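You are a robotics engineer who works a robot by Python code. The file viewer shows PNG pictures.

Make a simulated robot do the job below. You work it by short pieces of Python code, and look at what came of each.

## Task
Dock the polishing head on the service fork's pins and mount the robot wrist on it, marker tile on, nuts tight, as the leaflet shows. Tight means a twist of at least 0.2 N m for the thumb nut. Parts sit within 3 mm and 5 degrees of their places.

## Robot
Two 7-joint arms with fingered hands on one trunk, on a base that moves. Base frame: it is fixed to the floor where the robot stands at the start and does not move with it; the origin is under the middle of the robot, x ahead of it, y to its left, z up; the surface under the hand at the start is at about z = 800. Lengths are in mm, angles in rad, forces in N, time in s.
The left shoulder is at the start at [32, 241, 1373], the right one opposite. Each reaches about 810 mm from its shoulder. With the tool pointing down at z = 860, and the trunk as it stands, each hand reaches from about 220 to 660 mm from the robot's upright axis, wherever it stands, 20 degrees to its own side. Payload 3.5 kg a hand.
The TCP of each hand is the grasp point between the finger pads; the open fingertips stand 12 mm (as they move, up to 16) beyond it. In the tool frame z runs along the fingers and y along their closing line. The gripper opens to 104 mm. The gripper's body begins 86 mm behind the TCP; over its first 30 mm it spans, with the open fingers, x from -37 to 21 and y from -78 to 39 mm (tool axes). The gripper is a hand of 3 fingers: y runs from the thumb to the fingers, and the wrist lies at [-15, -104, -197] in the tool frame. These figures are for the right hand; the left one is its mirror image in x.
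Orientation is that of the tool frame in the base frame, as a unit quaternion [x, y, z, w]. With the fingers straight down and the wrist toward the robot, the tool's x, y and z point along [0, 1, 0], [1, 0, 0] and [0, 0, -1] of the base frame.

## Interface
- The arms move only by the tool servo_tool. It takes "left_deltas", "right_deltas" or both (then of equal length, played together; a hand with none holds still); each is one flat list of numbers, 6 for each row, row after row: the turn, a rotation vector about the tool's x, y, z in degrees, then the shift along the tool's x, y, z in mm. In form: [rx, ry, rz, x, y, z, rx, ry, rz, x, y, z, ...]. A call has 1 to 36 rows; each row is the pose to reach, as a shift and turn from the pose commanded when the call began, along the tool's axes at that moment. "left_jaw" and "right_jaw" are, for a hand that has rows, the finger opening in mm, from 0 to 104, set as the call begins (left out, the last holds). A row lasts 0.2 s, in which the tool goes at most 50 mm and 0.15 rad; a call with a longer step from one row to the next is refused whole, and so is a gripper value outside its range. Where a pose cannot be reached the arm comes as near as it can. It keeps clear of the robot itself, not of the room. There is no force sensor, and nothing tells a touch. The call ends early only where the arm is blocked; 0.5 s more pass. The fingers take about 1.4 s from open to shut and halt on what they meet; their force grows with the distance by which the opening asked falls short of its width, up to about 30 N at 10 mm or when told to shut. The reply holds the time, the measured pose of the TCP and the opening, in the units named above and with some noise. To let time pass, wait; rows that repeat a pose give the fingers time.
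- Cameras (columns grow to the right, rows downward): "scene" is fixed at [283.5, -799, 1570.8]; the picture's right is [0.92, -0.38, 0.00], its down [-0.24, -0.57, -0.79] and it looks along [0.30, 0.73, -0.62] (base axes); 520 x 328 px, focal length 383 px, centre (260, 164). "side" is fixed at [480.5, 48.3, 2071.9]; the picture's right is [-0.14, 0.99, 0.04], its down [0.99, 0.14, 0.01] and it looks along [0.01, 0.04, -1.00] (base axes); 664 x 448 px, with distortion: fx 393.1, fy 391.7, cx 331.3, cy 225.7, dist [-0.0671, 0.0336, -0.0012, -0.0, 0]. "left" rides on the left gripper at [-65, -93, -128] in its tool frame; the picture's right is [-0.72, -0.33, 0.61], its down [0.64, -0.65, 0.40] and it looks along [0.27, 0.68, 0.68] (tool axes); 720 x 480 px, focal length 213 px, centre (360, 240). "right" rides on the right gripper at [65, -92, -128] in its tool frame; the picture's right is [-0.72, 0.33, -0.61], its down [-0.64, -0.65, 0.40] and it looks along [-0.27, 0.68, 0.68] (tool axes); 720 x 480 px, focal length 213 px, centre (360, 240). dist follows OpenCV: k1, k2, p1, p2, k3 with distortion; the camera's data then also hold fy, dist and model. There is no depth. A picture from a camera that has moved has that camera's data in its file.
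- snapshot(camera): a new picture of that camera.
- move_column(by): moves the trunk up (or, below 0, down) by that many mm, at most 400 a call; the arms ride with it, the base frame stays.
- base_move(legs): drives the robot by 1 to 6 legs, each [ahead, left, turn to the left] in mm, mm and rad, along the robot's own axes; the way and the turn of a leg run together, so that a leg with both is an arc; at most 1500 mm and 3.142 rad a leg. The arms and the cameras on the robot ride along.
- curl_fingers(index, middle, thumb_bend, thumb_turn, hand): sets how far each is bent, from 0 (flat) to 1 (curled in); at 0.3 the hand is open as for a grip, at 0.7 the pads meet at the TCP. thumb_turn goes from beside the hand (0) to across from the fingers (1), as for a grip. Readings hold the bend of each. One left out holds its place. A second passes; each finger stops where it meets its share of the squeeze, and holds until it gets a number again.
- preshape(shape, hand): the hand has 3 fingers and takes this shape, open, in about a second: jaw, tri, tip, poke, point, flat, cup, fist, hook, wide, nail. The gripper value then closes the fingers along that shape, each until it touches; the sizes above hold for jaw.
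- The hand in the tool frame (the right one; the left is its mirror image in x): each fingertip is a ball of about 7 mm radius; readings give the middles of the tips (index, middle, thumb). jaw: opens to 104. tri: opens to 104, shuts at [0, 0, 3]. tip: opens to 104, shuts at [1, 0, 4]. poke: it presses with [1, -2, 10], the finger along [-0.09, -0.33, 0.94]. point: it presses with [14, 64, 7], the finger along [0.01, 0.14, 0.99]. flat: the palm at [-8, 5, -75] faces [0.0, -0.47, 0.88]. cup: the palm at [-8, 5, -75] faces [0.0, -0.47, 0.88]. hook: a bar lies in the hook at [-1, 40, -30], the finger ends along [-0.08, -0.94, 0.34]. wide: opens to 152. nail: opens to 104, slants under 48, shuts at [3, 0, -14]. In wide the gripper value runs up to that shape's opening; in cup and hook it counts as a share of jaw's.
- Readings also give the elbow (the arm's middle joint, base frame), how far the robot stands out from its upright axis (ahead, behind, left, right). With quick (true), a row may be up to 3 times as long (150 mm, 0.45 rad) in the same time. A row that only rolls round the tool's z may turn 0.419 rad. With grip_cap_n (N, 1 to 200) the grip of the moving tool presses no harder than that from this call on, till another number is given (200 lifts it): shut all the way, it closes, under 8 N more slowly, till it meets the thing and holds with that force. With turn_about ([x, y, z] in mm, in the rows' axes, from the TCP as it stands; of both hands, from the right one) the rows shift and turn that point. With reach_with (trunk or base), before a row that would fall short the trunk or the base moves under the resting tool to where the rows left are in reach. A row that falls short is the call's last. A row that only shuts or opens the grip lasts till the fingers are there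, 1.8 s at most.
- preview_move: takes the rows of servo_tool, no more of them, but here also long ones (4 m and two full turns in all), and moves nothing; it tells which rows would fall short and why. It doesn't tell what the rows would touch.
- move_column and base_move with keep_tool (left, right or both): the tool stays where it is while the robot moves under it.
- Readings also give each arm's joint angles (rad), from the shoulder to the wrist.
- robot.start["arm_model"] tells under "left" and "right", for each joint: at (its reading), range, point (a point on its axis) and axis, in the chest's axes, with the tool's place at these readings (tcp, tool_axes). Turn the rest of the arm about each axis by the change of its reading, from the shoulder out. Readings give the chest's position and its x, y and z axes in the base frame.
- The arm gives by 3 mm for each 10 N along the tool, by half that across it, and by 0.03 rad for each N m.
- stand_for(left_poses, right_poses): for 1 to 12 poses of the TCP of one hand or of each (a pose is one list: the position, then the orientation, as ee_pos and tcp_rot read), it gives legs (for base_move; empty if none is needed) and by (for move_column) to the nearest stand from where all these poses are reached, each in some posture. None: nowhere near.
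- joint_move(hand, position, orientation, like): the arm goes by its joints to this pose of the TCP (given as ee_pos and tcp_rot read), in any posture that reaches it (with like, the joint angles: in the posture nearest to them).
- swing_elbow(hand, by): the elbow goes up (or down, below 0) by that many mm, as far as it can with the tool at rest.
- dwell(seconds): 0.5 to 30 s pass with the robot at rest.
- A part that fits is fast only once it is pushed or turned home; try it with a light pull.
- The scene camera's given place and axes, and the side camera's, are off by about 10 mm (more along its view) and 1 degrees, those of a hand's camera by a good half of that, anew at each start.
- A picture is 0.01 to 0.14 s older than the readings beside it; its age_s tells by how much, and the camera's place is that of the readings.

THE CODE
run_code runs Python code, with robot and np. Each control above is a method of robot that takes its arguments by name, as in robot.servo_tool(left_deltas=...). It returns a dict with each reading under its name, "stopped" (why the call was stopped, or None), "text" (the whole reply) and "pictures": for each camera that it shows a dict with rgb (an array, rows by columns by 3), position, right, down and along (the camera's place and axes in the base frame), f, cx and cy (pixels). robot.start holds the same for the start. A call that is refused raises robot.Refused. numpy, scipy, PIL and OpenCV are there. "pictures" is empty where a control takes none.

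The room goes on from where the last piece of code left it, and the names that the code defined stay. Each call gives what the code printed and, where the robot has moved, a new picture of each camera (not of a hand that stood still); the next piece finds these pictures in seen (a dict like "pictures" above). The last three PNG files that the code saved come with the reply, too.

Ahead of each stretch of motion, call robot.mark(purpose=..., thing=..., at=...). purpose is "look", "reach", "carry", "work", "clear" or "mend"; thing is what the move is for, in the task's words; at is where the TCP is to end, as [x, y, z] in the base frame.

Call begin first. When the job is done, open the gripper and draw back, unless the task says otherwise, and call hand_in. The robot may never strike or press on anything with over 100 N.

Request:
begin()

```text
The code runs in /workdir/runs/start0.
time_s: 0.0
left_ee_pos: [318.2, 469.6, 1193.8]
left_tcp_rot: [0.707, 0.707, 0.0, 0.0]
left_gripper_width: 103.5
left_shape: jaw
left_bend: [0.3, 0.3, 0.3, 0.97]
left_fingertips: [[-5.5, 58.3, 3.3], [10.9, 59.4, 4.1], [-0.4, -58.6, 1.5]]
left_joint angles: [-0.316, 0.942, 0.899, 2.239, 1.203, -1.632, 0.141]
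left_elbow: [-4.4, 498.2, 1218.2]
right_ee_pos: [521.4, 48.8, 1211.5]
right_tcp_rot: [0.707, 0.707, 0.0, 0.0]
right_gripper_width: 103.5
right_shape: jaw
right_bend: [0.3, 0.3, 0.3, 0.97]
right_fingertips: [[6.2, 57.5, 2.9], [-11.2, 60.0, 3.6], [0.1, -59.2, 2.3]]
right_joint angles: [1.639, 0.068, -1.496, 1.44, 0.963, -1.518, 1.365]
right_elbow: [335.1, -234.2, 1385.6]
trunk travel left (down, up): [-467.0, 287.0]
robot x, y, heading: [-0.4, 3.1, -0.001]
stands out: [597.0, 240.0, 566.0, 301.0]
chest position: [11.4, 0.7, 1373.2]
chest axes: [[0.9995, 0.0, -0.0327], [0.0, 1.0, 0.0], [0.0327, 0.0, 0.9995]]
at 0 s; pictures: scene, right, left, side
```

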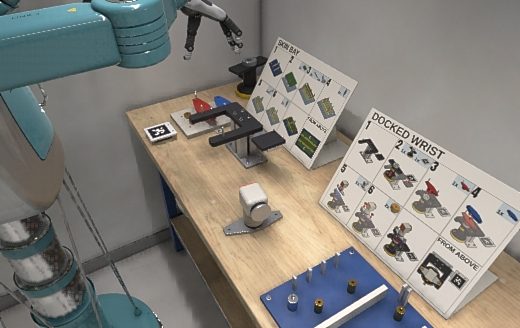

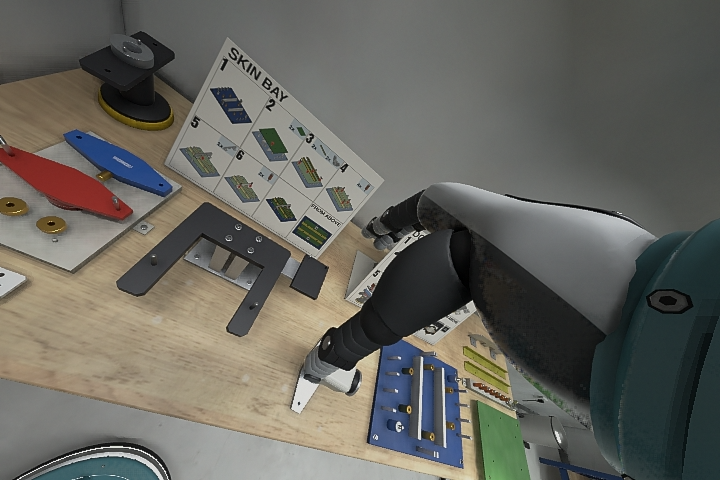

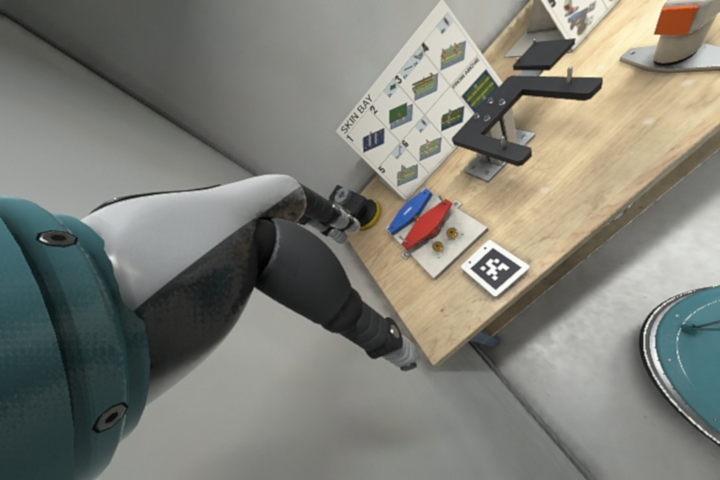

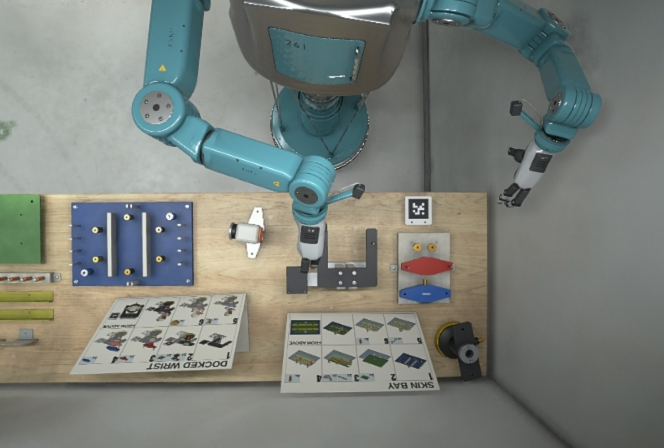

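```python
import numpy as np, cv2, os
from PIL import Image
print(robot.start.keys())
P=robot.start['pictures']
for k,v in P.items():
    print(k,{a:(b if a!='rgb' else b.shape) for a,b in v.items()})
print(robot.start['arm_model'])
def crop(im,box,s,name):
    x0,y0,x1,y1=box
    c=im[y0:y1,x0:x1]
    c=cv2.resize(c,None,fx=s,fy=s,interpolation=cv2.INTER_CUBIC)
    Image.fromarray(c).save(name)
crop(P['scene']['rgb'],(310,95,520,328),5,'a.png')
crop(np.ascontiguousarray(P['side']['rgb'][::-1,::-1]),(410,60,600,170),6,'b.png')
crop(P['side']['rgb'],(210,170,510,400),4,'c.png')
```

```text
dict_keys(['stopped', 'text', 'time_s', 'left_ee_pos', 'left_tcp_rot', 'left_gripper_width', 'left_shape', 'left_bend', 'left_fingertips', 'left_joint angles', 'left_elbow', 'right_ee_pos', 'right_tcp_rot', 'right_gripper_width', 'right_shape', 'right_bend', 'right_fingertips', 'right_joint angles', 'right_elbow', 'trunk travel left (down, up)', 'robot x, y, heading', 'stands out', 'chest position', 'chest axes', 'pictures', 'arm_model'])
scene {'position': array([ 283.5, -799. , 1570.8]), 'right': array([ 0.9235, -0.3836,  0.    ]), 'down': array([-0.2363, -0.569 , -0.7876]), 'along': array([ 0.3021,  0.7274, -0.6161]), 'f': 383.4, 'cx': 260.0, 'cy': 164.0, 'age_s': 0.051, 'rgb': (328, 520, 3)}
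right {'position': array([ 429.1,  114. , 1338.8]), 'right': array([ 0.3251, -0.7199,  0.6133]), 'down': array([-0.6538, -0.6396, -0.4042]), 'along': array([ 0.6833, -0.2695, -0.6785]), 'f': 212.7, 'cx': 360.0, 'cy': 240.0, 'age_s': 0.045, 'rgb': (480, 720, 3)}
left {'position': array([ 225.2,  405.9, 1323.4]), 'right': array([-0.3257, -0.7202, -0.6125]), 'down': array([-0.6527,  0.64  , -0.4054]), 'along': array([ 0.684 ,  0.2677, -0.6786]), 'f': 212.7, 'cx': 360.0, 'cy': 240.0, 'age_s': 0.052, 'rgb': (480, 720, 3)}
side {'position': array([ 480.5,   48.3, 2071.9]), 'right': array([-0.1398,  0.9893,  0.0429]), 'down': array([0.9902, 0.1394, 0.0116]), 'along': array([ 0.0055,  0.0441, -0.999 ]), 'f': 393.1, 'cx': 331.3, 'cy': 225.7, 'fy': 391.7, 'dist': array([-0.0671,  0.0336, -0.0012, -0.    ,  0.    ]), 'model': 'radial', 'age_s': 0.065, 'rgb': (448, 664, 3)}
{'left': {'at': [-0.31556, 0.9423, 0.89902, 2.23996, 1.20201, -1.63153, 0.14137], 'range': [[-1.15192, 2.96706], [-0.40143, 2.56563], [-2.56563, 2.56563], [0.03491, 2.51327], [-2.86234, 2.86234], [-2.00713, 2.00713], [-3.00197, 3.00197]], 'point': [[20.0, 173.5, 0.0], [20.0, 240.5, 0.0], [3.5, 313.7, -50.6], [-12.4, 497.7, -156.8], [62.7, 511.6, -102.7], [201.1, 484.9, 23.6], [235.7, 484.9, -19.2]], 'axis': [[0.0, -1.0, 0.0], [0.9506, 0.0, -0.3103], [0.1824, -0.8089, 0.559], [0.5879, -0.3659, -0.7214], [-0.7313, 0.1407, -0.6674], [-0.1105, -0.99, -0.0876], [-0.6274, 0.0011, 0.7787]], 'slides': [False, False, False, False, False, False, False], 'tcp': [311.9, 469.6, -170.1], 'tool_axes': [[0.0008, 1.0, -0.0008], [0.9995, -0.0008, 0.0325], [0.0325, -0.0008, -0.9995]]}, 'right': {'at': [1.63904, 0.06807, -1.49645, 1.43902, 0.96395, -1.51826, 1.36467], 'range': [[-1.15192, 2.96706], [-0.40143, 2.56563], [-2.56563, 2.56563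], [0.03491, 2.51327], [-2.86234, 2.86234], [-2.00713, 2.00713], [-3.00197, 3.00197]], 'point': [[20.0, -173.5, 0.0], [20.0, -240.5, 0.0], [110.1, -246.7, 6.2], [322.0, -232.4, 22.8], [367.3, -151.0, 32.2], [403.8, 34.0, 48.7], [438.3, 34.0, 5.8]], 'axis': [[0.0, -1.0, 0.0], [0.0682, 0.0, -0.9977], [0.9954, -0.0679, 0.0681], [-0.0731, -0.0742, 0.9946], [0.1927, 0.9774, 0.0871], [0.7622, -0.205, 0.6141], [0.6273, -0.0005, -0.7788]], 'slides': [False, False, False, False, False, False, False], 'tcp': [514.5, 49.0, -145.1], 'tool_axes': [[0.0005, 1.0, -0.0002], [0.9995, -0.0005, 0.0323], [0.0323, -0.0003, -0.9995]]}}
at 0 s; pictures: a.png, b.png, c.png
```

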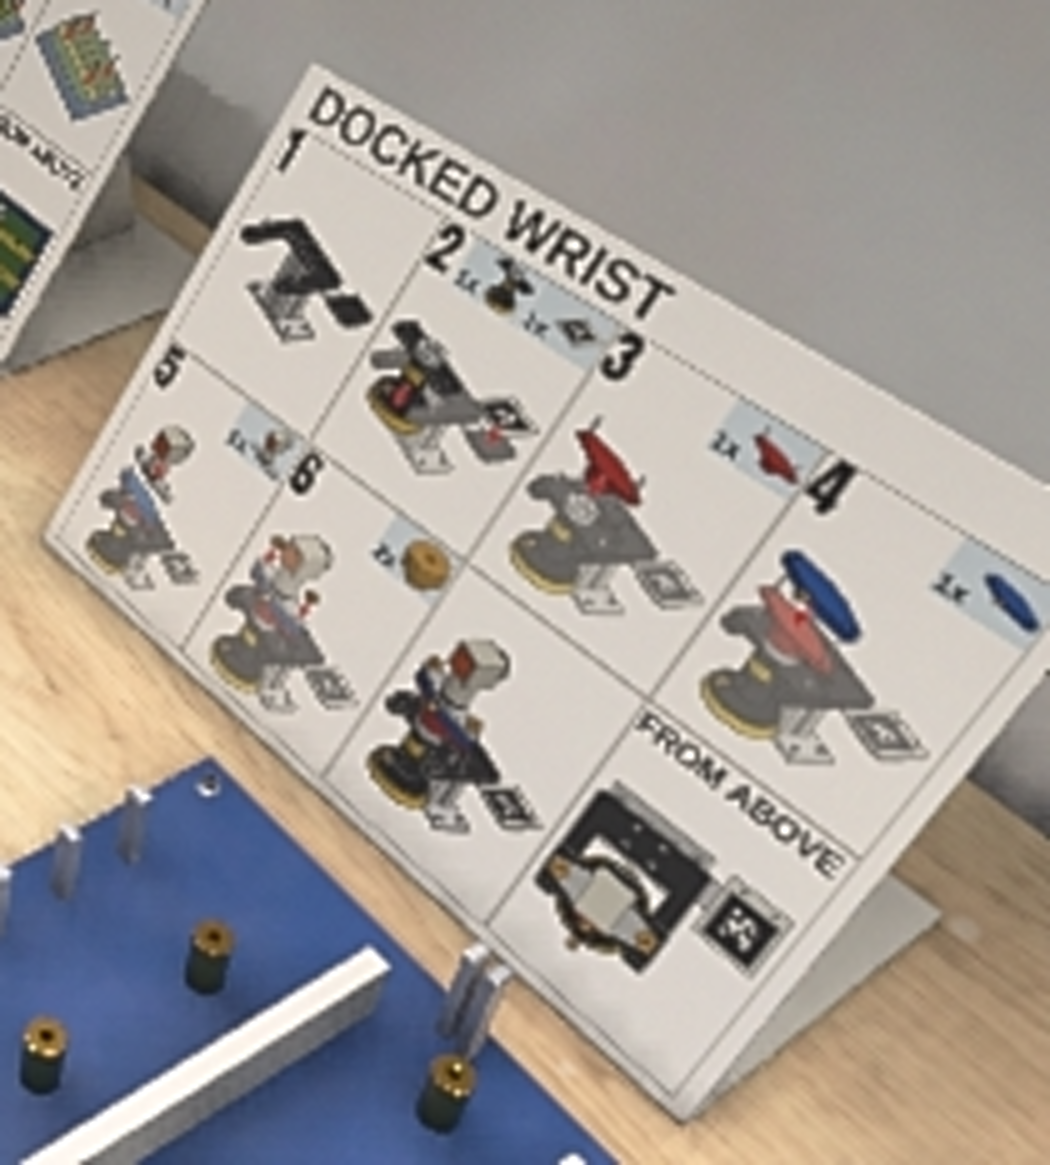

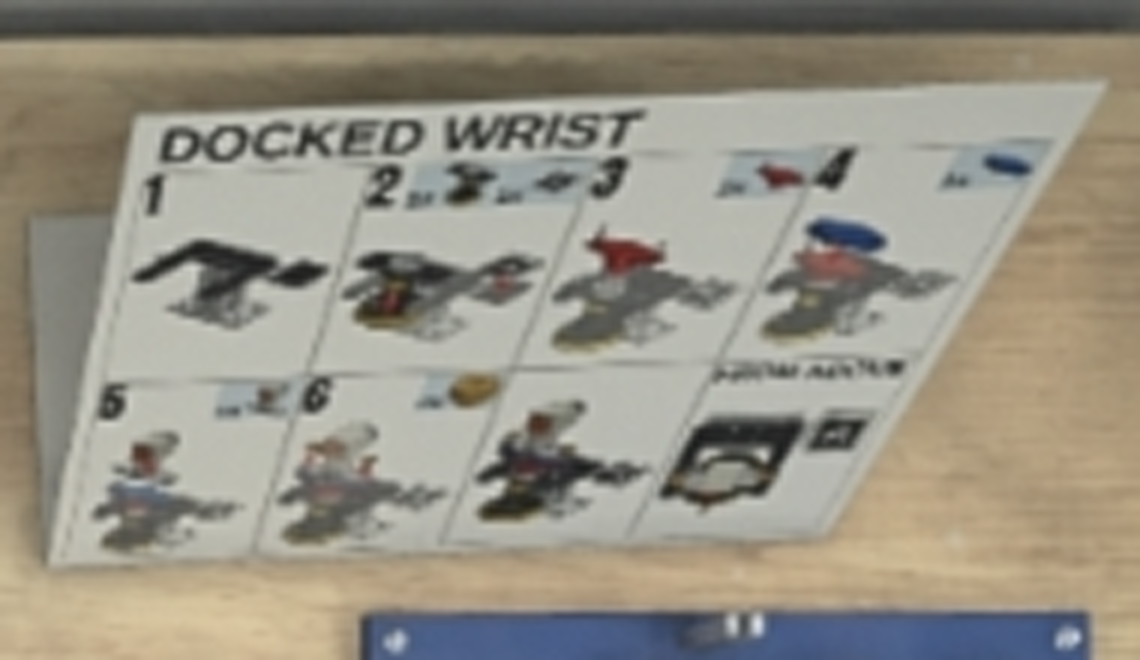

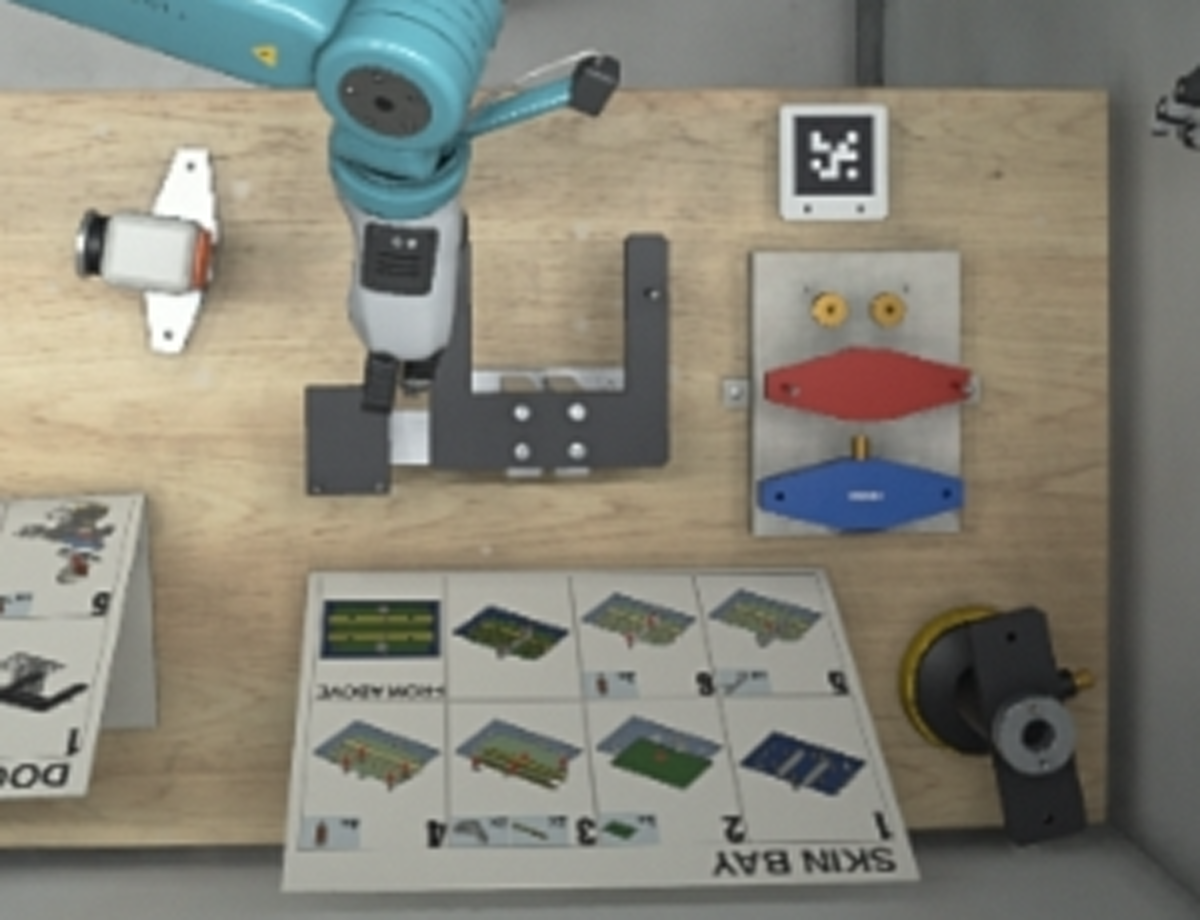

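```python
def snap(cam,n=1):
    acc=None
    for i in range(n):
        r=robot.snapshot(camera=cam)
        p=r['pictures'][cam]
        acc=p['rgb'].astype(float) if acc is None else acc+p['rgb']
    p=dict(p); p['rgb']=np.clip(acc/n+.5,0,255).astype(np.uint8); p['t']=r.get('time_s')
    return p
S0={c:snap(c,8) for c in ['scene','side','left','right']}
print(S0['right']['t'])
import pickle
pickle.dump(S0,open('S0.pkl','wb'))
src=np.float32([[310+312/5,95+65/5],[0,0],[310+683/5,95+1120/5],[310+45/5,95+540/5]])
crop(S0['right']['rgb'],(0,20,200,300),5,'a.png')
crop(S0['right']['rgb'],(100,180,380,430),5,'b.png')
crop(S0['left']['rgb'],(320,0,720,310),4,'c.png')
```

```text
None
at 0 s; pictures: a.png, b.png, c.png
```

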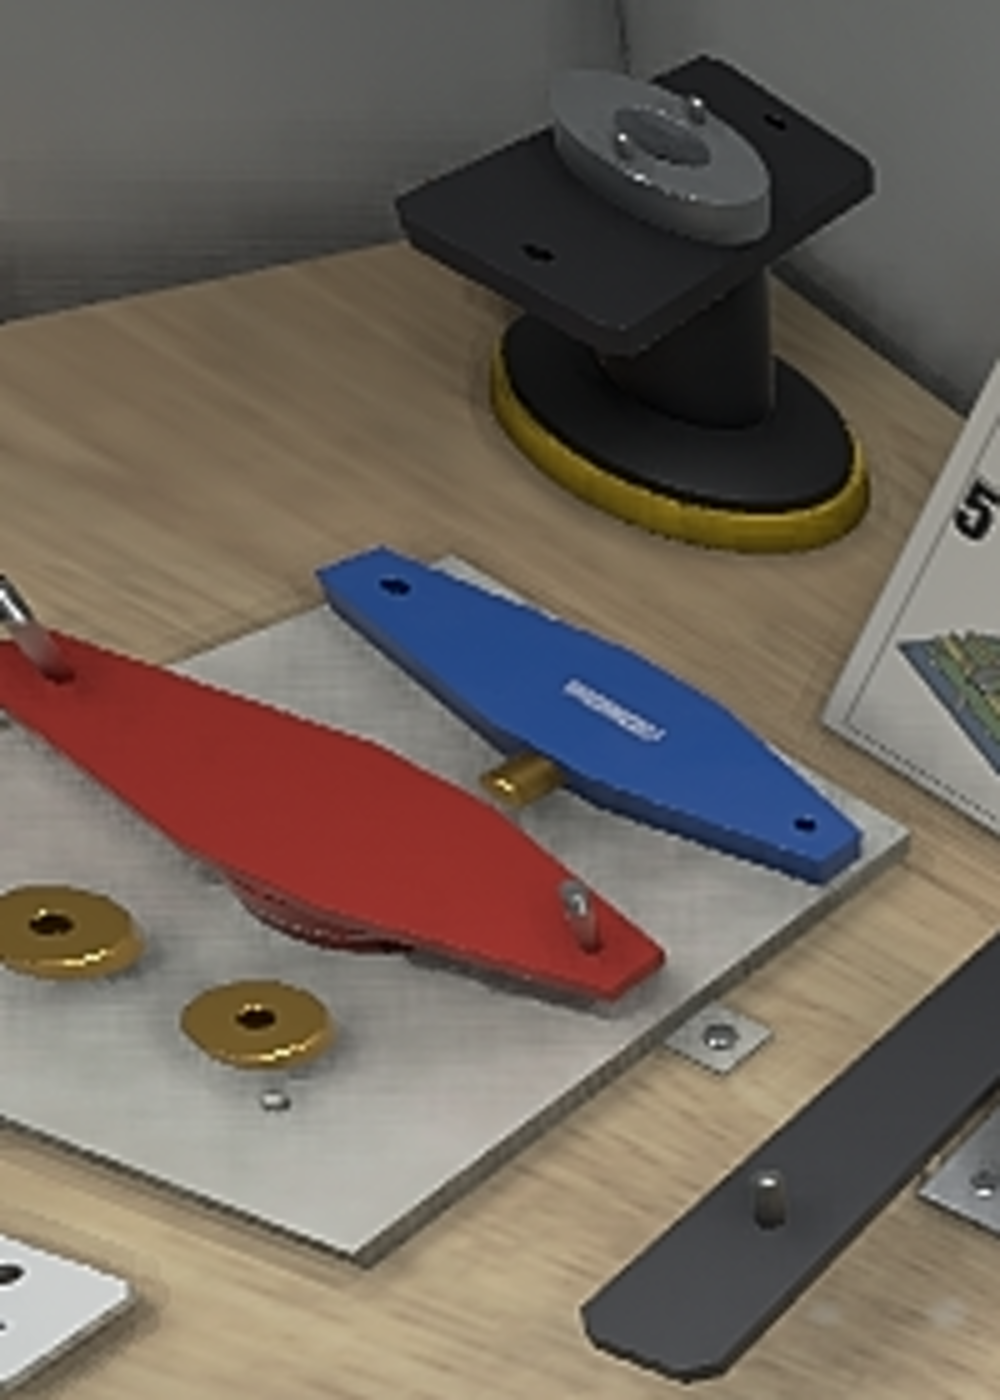

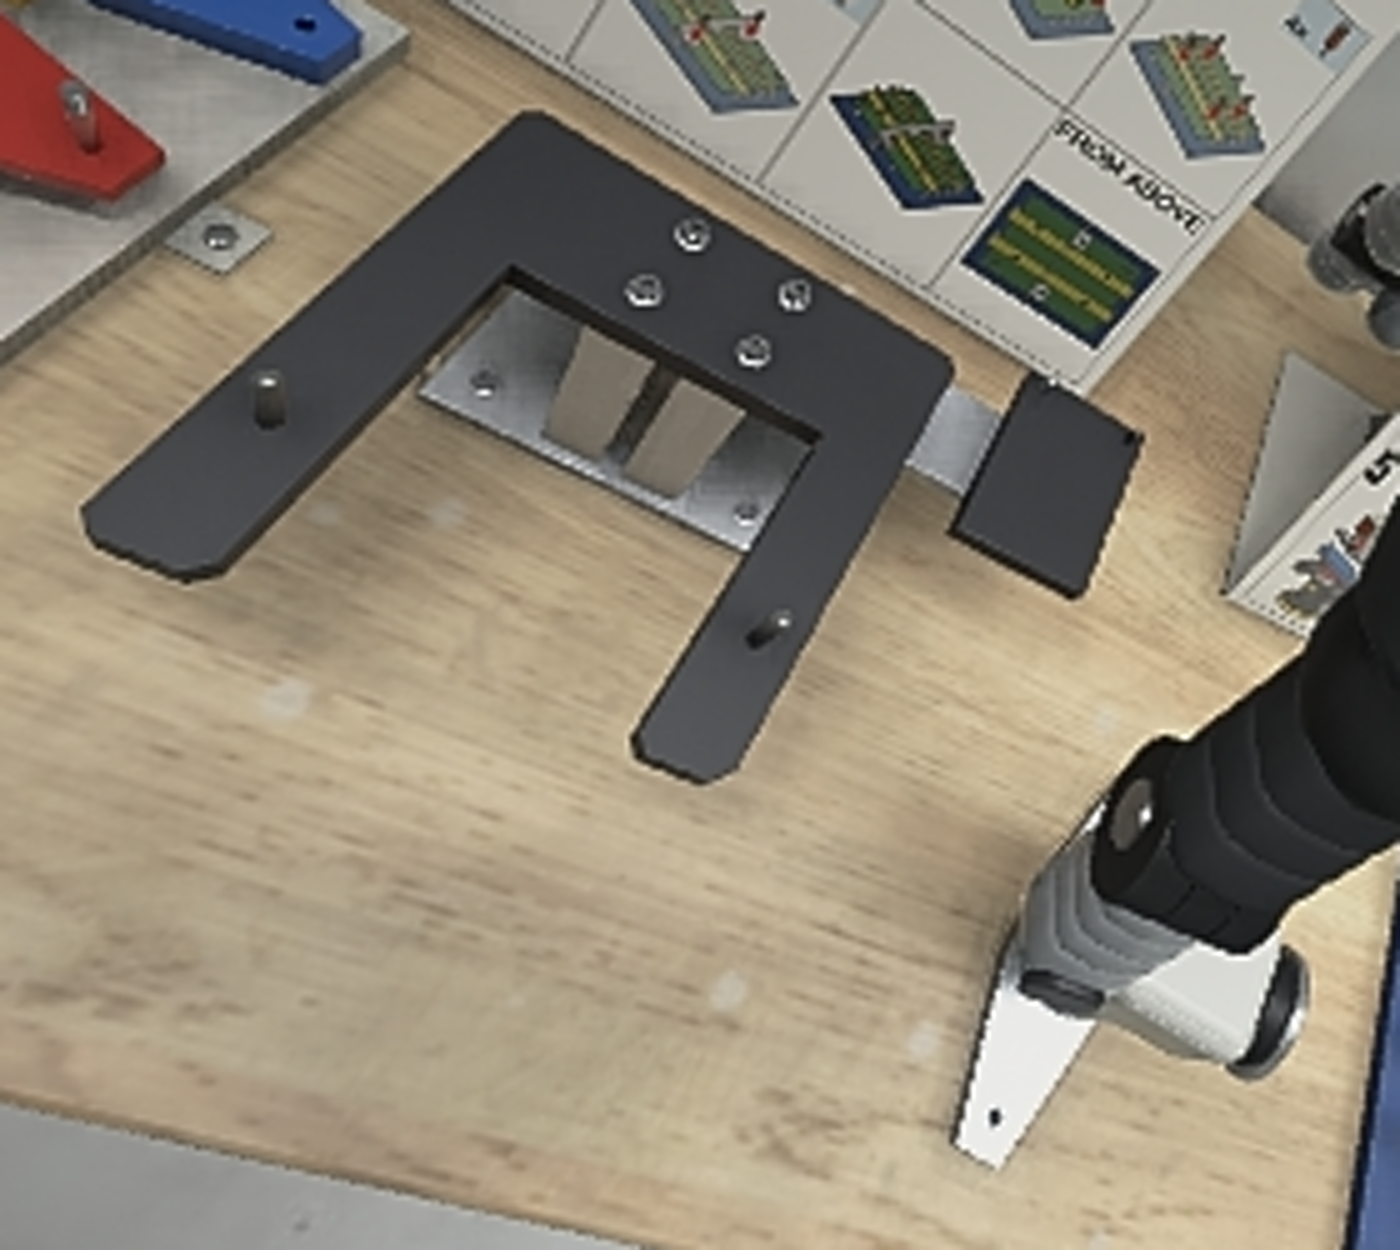

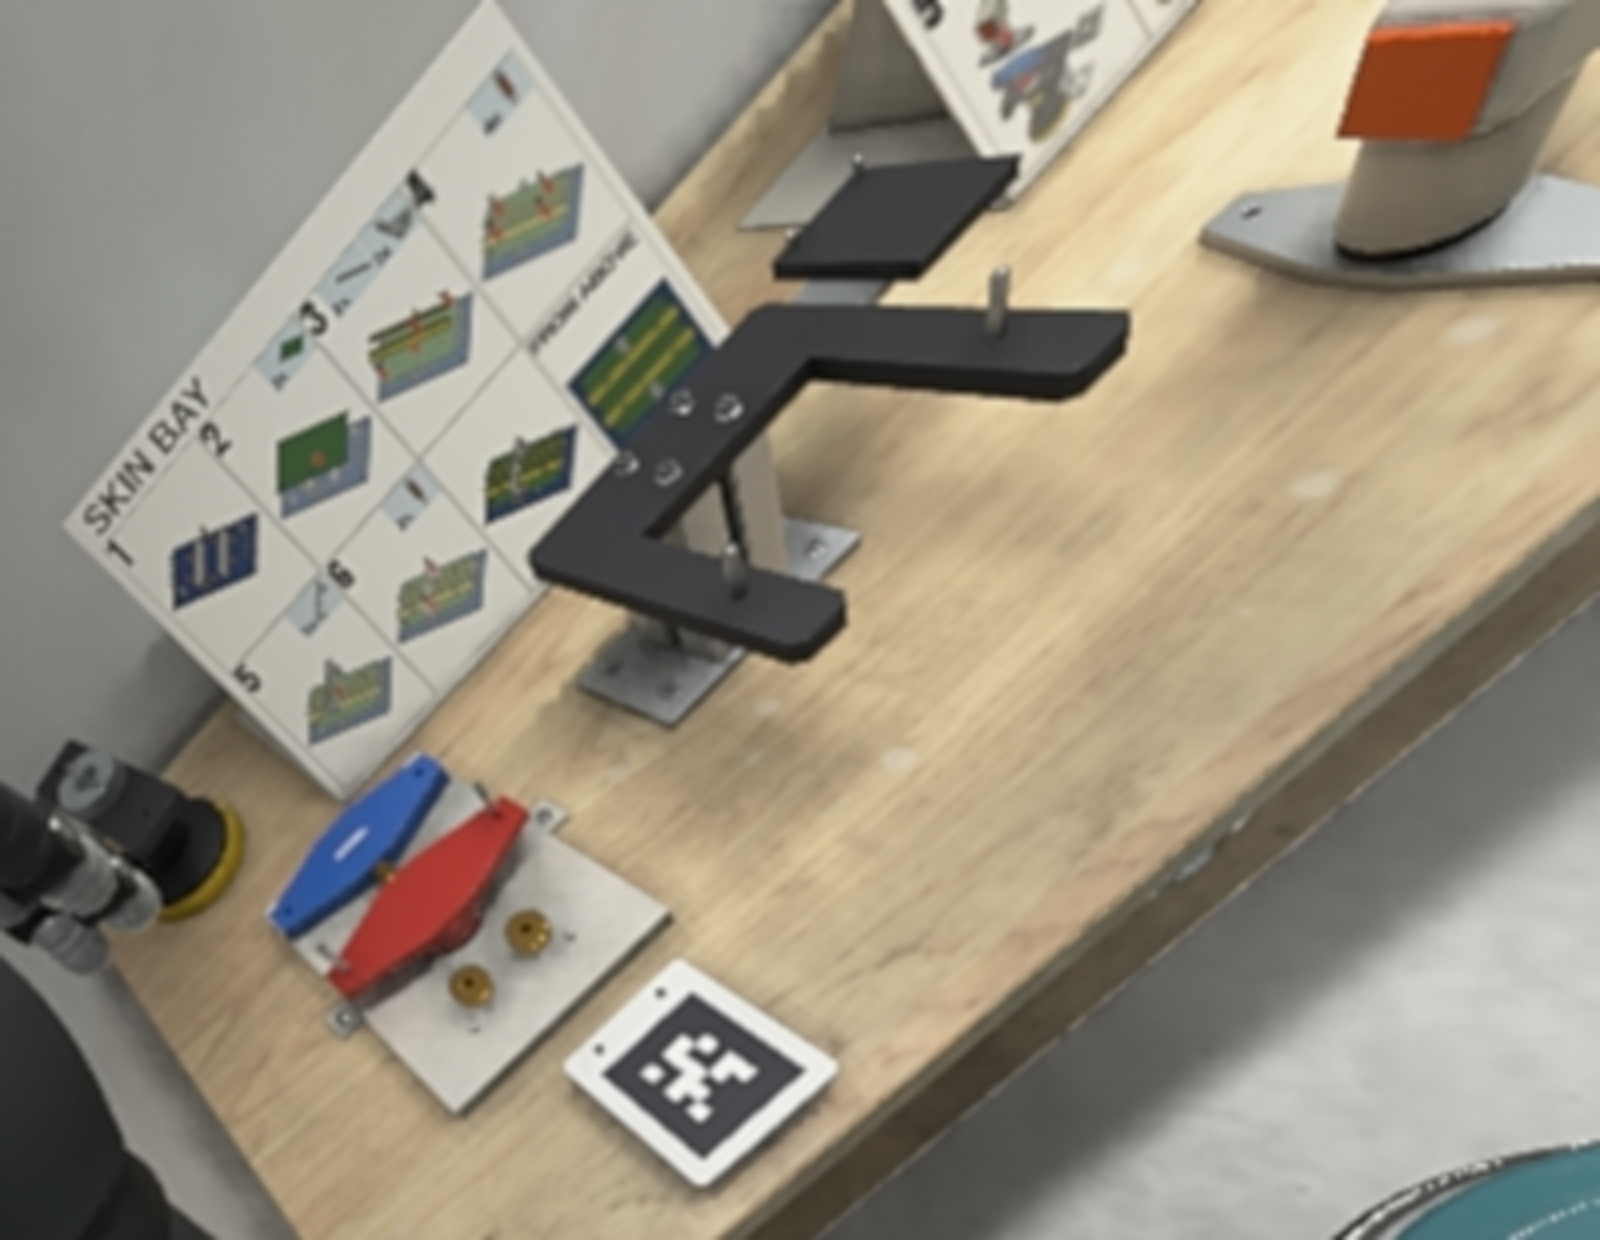

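```python
from scipy.spatial.transform import Rotation as Rot
from scipy.optimize import least_squares
np.set_printoptions(precision=2,suppress=True,linewidth=150)
def camR(p): return np.array([p['right'],p['down'],p['along']],float)
def proj(p,X):
    X=np.asarray(X,float); q=(X-p['position'])@camR(p).T
    x=q[...,0]/q[...,2]; y=q[...,1]/q[...,2]
    if 'dist' in p:
        k1,k2,p1,p2,k3=p['dist']; r2=x*x+y*y; d=1+k1*r2+k2*r2*r2+k3*r2**3
        x,y=x*d+2*p1*x*y+p2*(r2+2*x*x), y*d+p1*(r2+2*y*y)+2*p2*x*y
    return np.stack([p['cx']+p['f']*x,p['cy']+p.get('fy',p['f'])*y],-1)
def ray(p,uv):
    u,v=uv
    if 'dist' in p:
        K=np.array([[p['f'],0,p['cx']],[0,p.get('fy',p['f']),p['cy']],[0,0,1]])
        x,y=cv2.undistortPoints(np.array([[[u,v]]],float),K,np.array(p['dist'],float))[0,0]
    else: x=(u-p['cx'])/p['f']; y=(v-p['cy'])/p['f']
    d=np.array([x,y,1])@camR(p); return d/np.linalg.norm(d)
def onz(p,uv,z):
    d=ray(p,uv); o=np.array(p['position']); return o+d*(z-o[2])/d[2]
def tri(obs):
    A=np.zeros((3,3)); b=np.zeros(3)
    for p,uv in obs:
        d=ray(p,uv); M=np.eye(3)-np.outer(d,d); A+=M; b+=M@p['position']
    X=np.linalg.solve(A,b)
    return X,[np.round(proj(p,X)-uv,1) for p,uv in obs]
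def gcrop(im,box,s,name=None,step=10,gamma=1.0,pts=None):
    # enlarged crop with pixel ticks (pixel index = centre)
    x0,y0,x1,y1=box
    c=im[y0:y1,x0:x1]
    if gamma!=1: c=(255*(c/255.)**gamma).astype(np.uint8)
    c=cv2.resize(np.ascontiguousarray(c),None,fx=s,fy=s,interpolation=cv2.INTER_CUBIC)
    for u in range((x0//step+1)*step,x1,step):
        X=int((u-x0+.5)*s); cv2.line(c,(X,0),(X,8),(255,0,255),1); cv2.putText(c,str(u),(X-12,20),0,.38,(255,0,255),1)
    for v in range((y0//step+1)*step,y1,step):
        Y=int((v-y0+.5)*s); cv2.line(c,(0,Y),(8,Y),(255,0,255),1); cv2.putText(c,str(v),(10,Y+4),0,.38,(255,0,255),1)
    if pts is not None:
        for u,v in pts:
            cv2.drawMarker(c,(int(round((u-x0+.5)*s)),int(round((v-y0+.5)*s))),(0,255,0),cv2.MARKER_CROSS,9,1)
    if name: Image.fromarray(c).save(name)
    return c
# rectify leaflet from scene
sc=S0['scene']['rgb']
src=np.float32([[310+312/5-.5,95+65/5-.5],[310+45/5-.5,95+540/5-.5],[310+683/5-.5,95+1120/5-.5]])
gcrop(sc,(310,140,440,260),11,'a.png')
gcrop(sc,(370,180,500,320),10,'b.png')
gcrop(S0['scene']['rgb'],(130,40,300,250),7,'c.png')
```

```text
at 0 s; pictures: a.png, b.png, c.png
```

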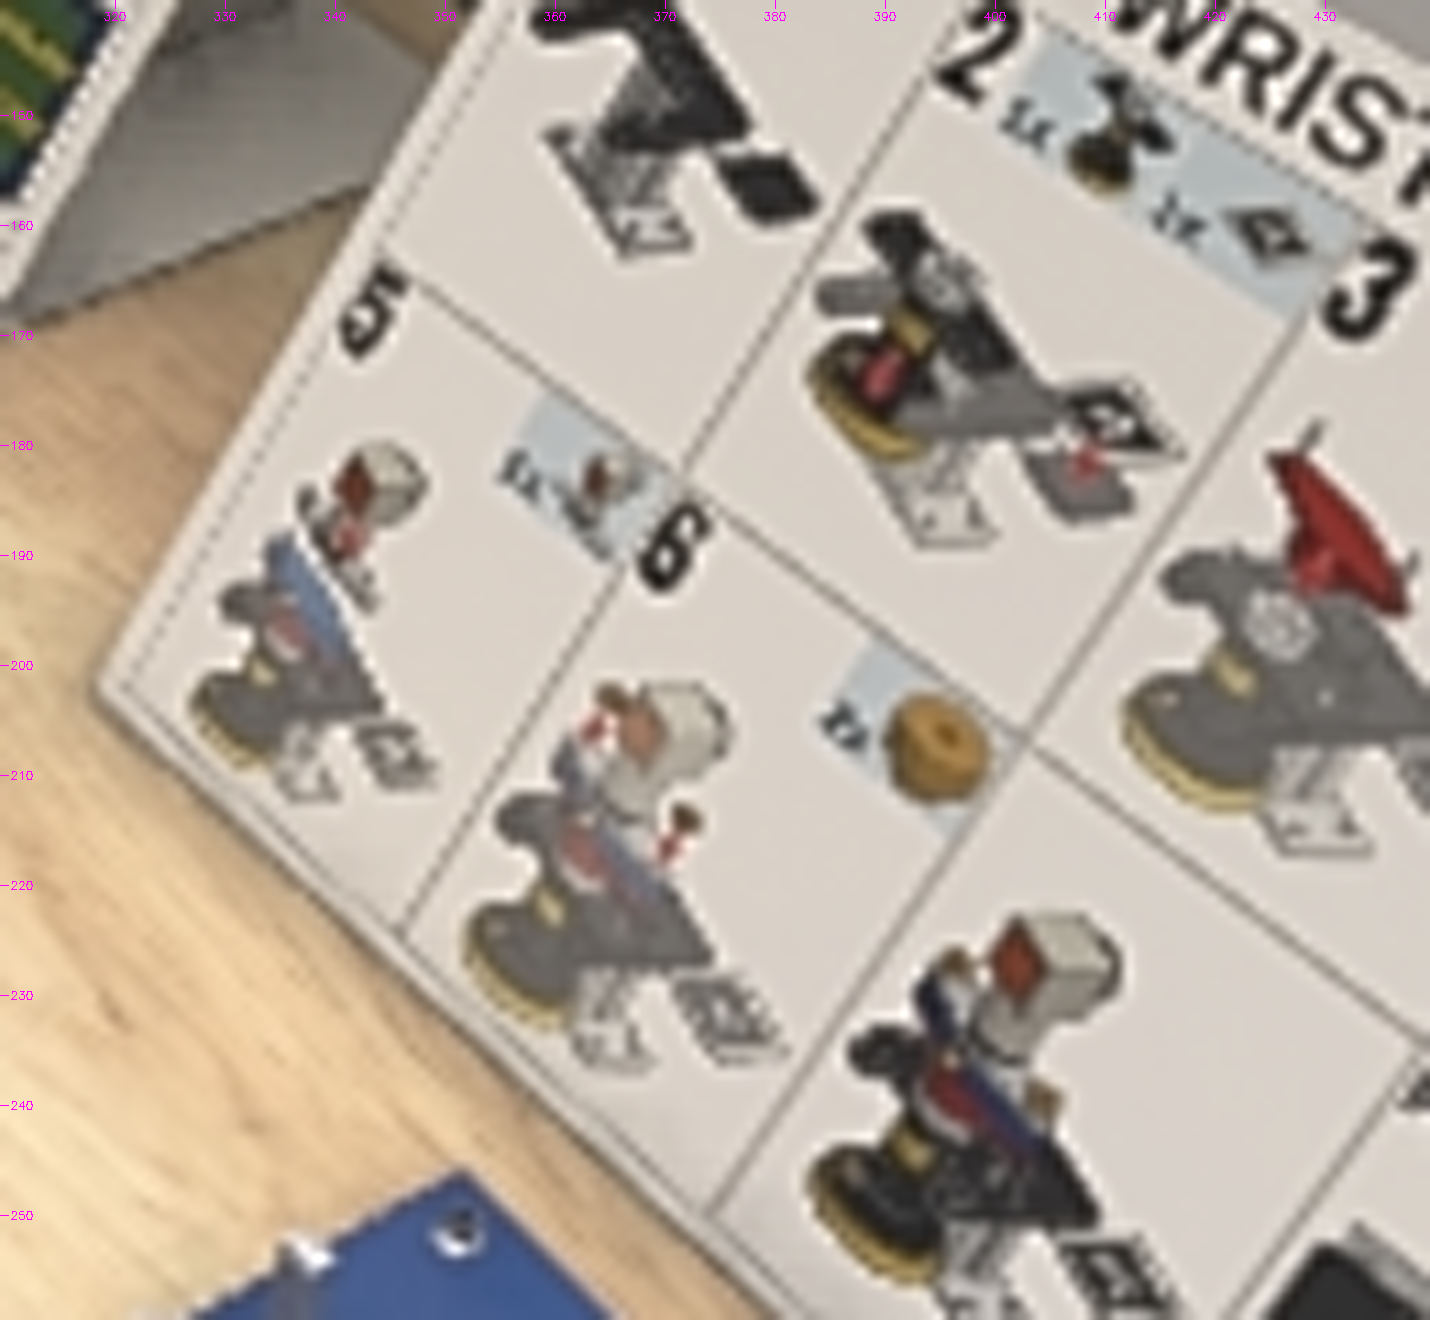

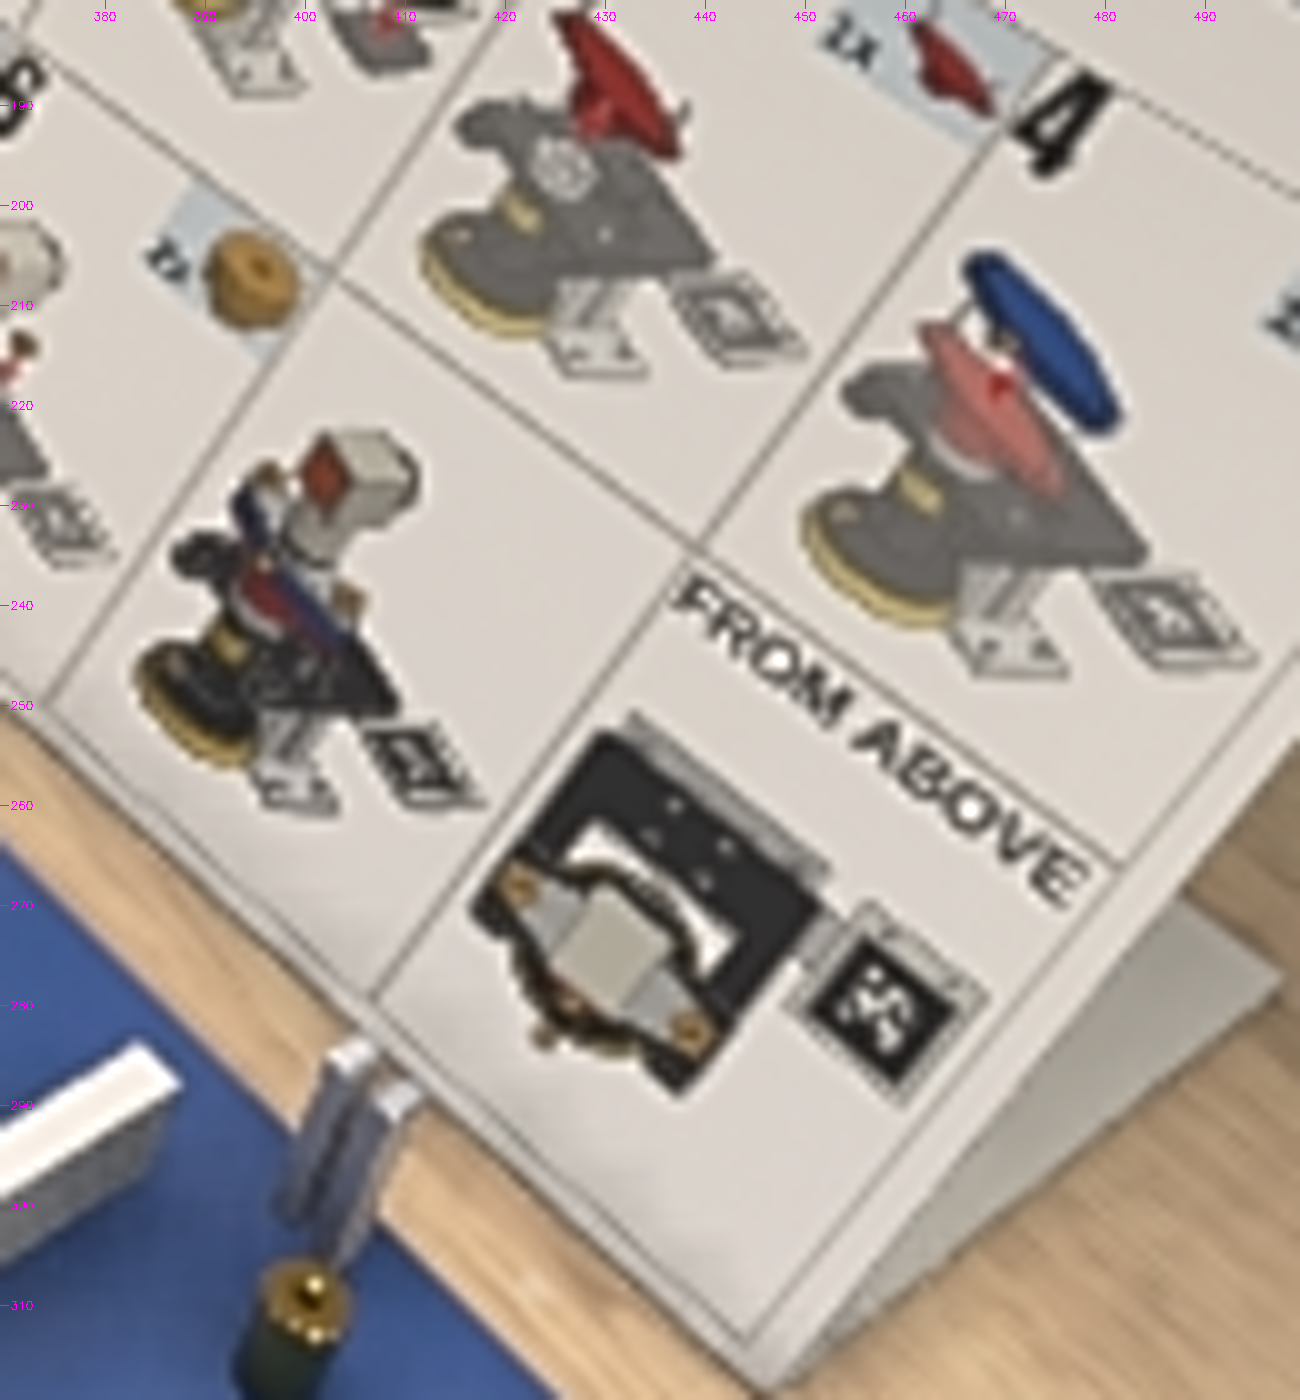

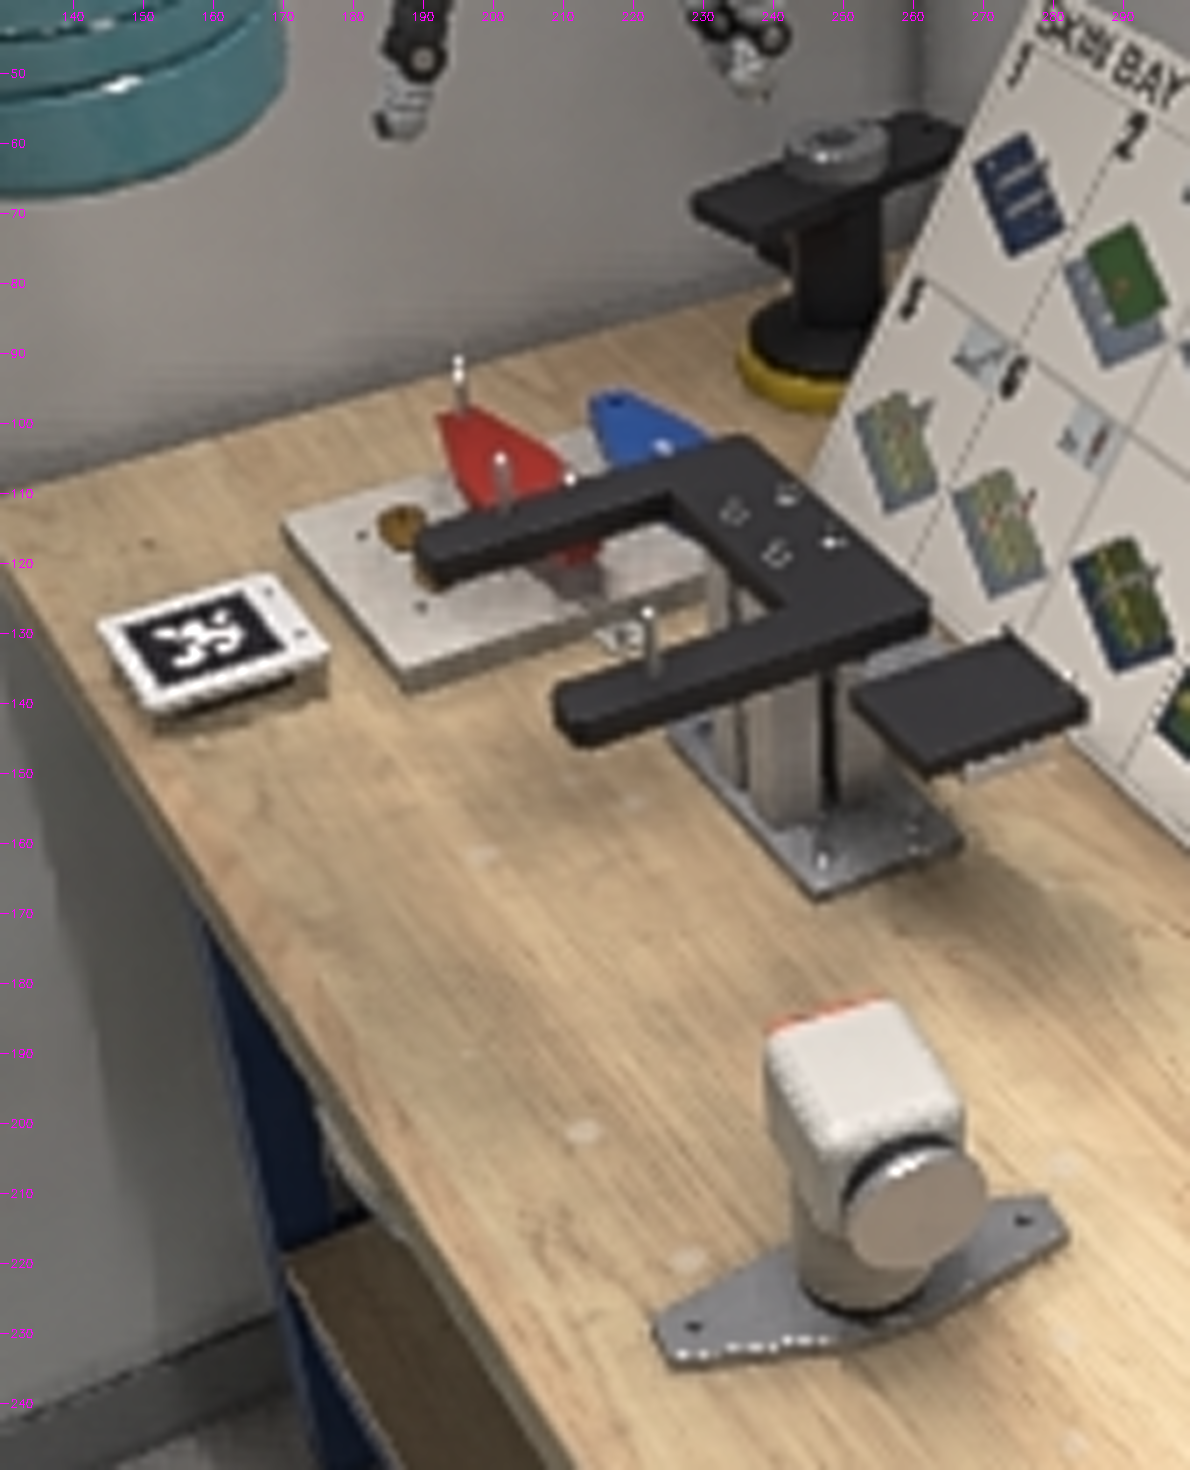

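```python
src=np.float32([[346.8,165.4],[371.6,182.7],[402.9,207.2],[439.5,234.3],[481.5,266],[320.4,202.2],[346,224.5],[374,250],[406.7,279.2],[444.3,313.8]])
W=380;Hh=440
dst=np.float32([[i*W+20,Hh+40] for i in range(5)]+[[i*W+20,2*Hh+40] for i in range(5)])
H,_=cv2.findHomography(src,dst)
Image.fromarray(cv2.warpPerspective(sc,H,(4*W+40,2*Hh+80),flags=cv2.INTER_LANCZOS4)).save('a.png')
gcrop(S0['side']['rgb'],(350,185,500,320),10,'b.png')
gcrop(S0['side']['rgb'],(420,305,500,395),14,'c.png',gamma=.6)
```

```text
at 0 s; pictures: a.png, b.png, c.png
```

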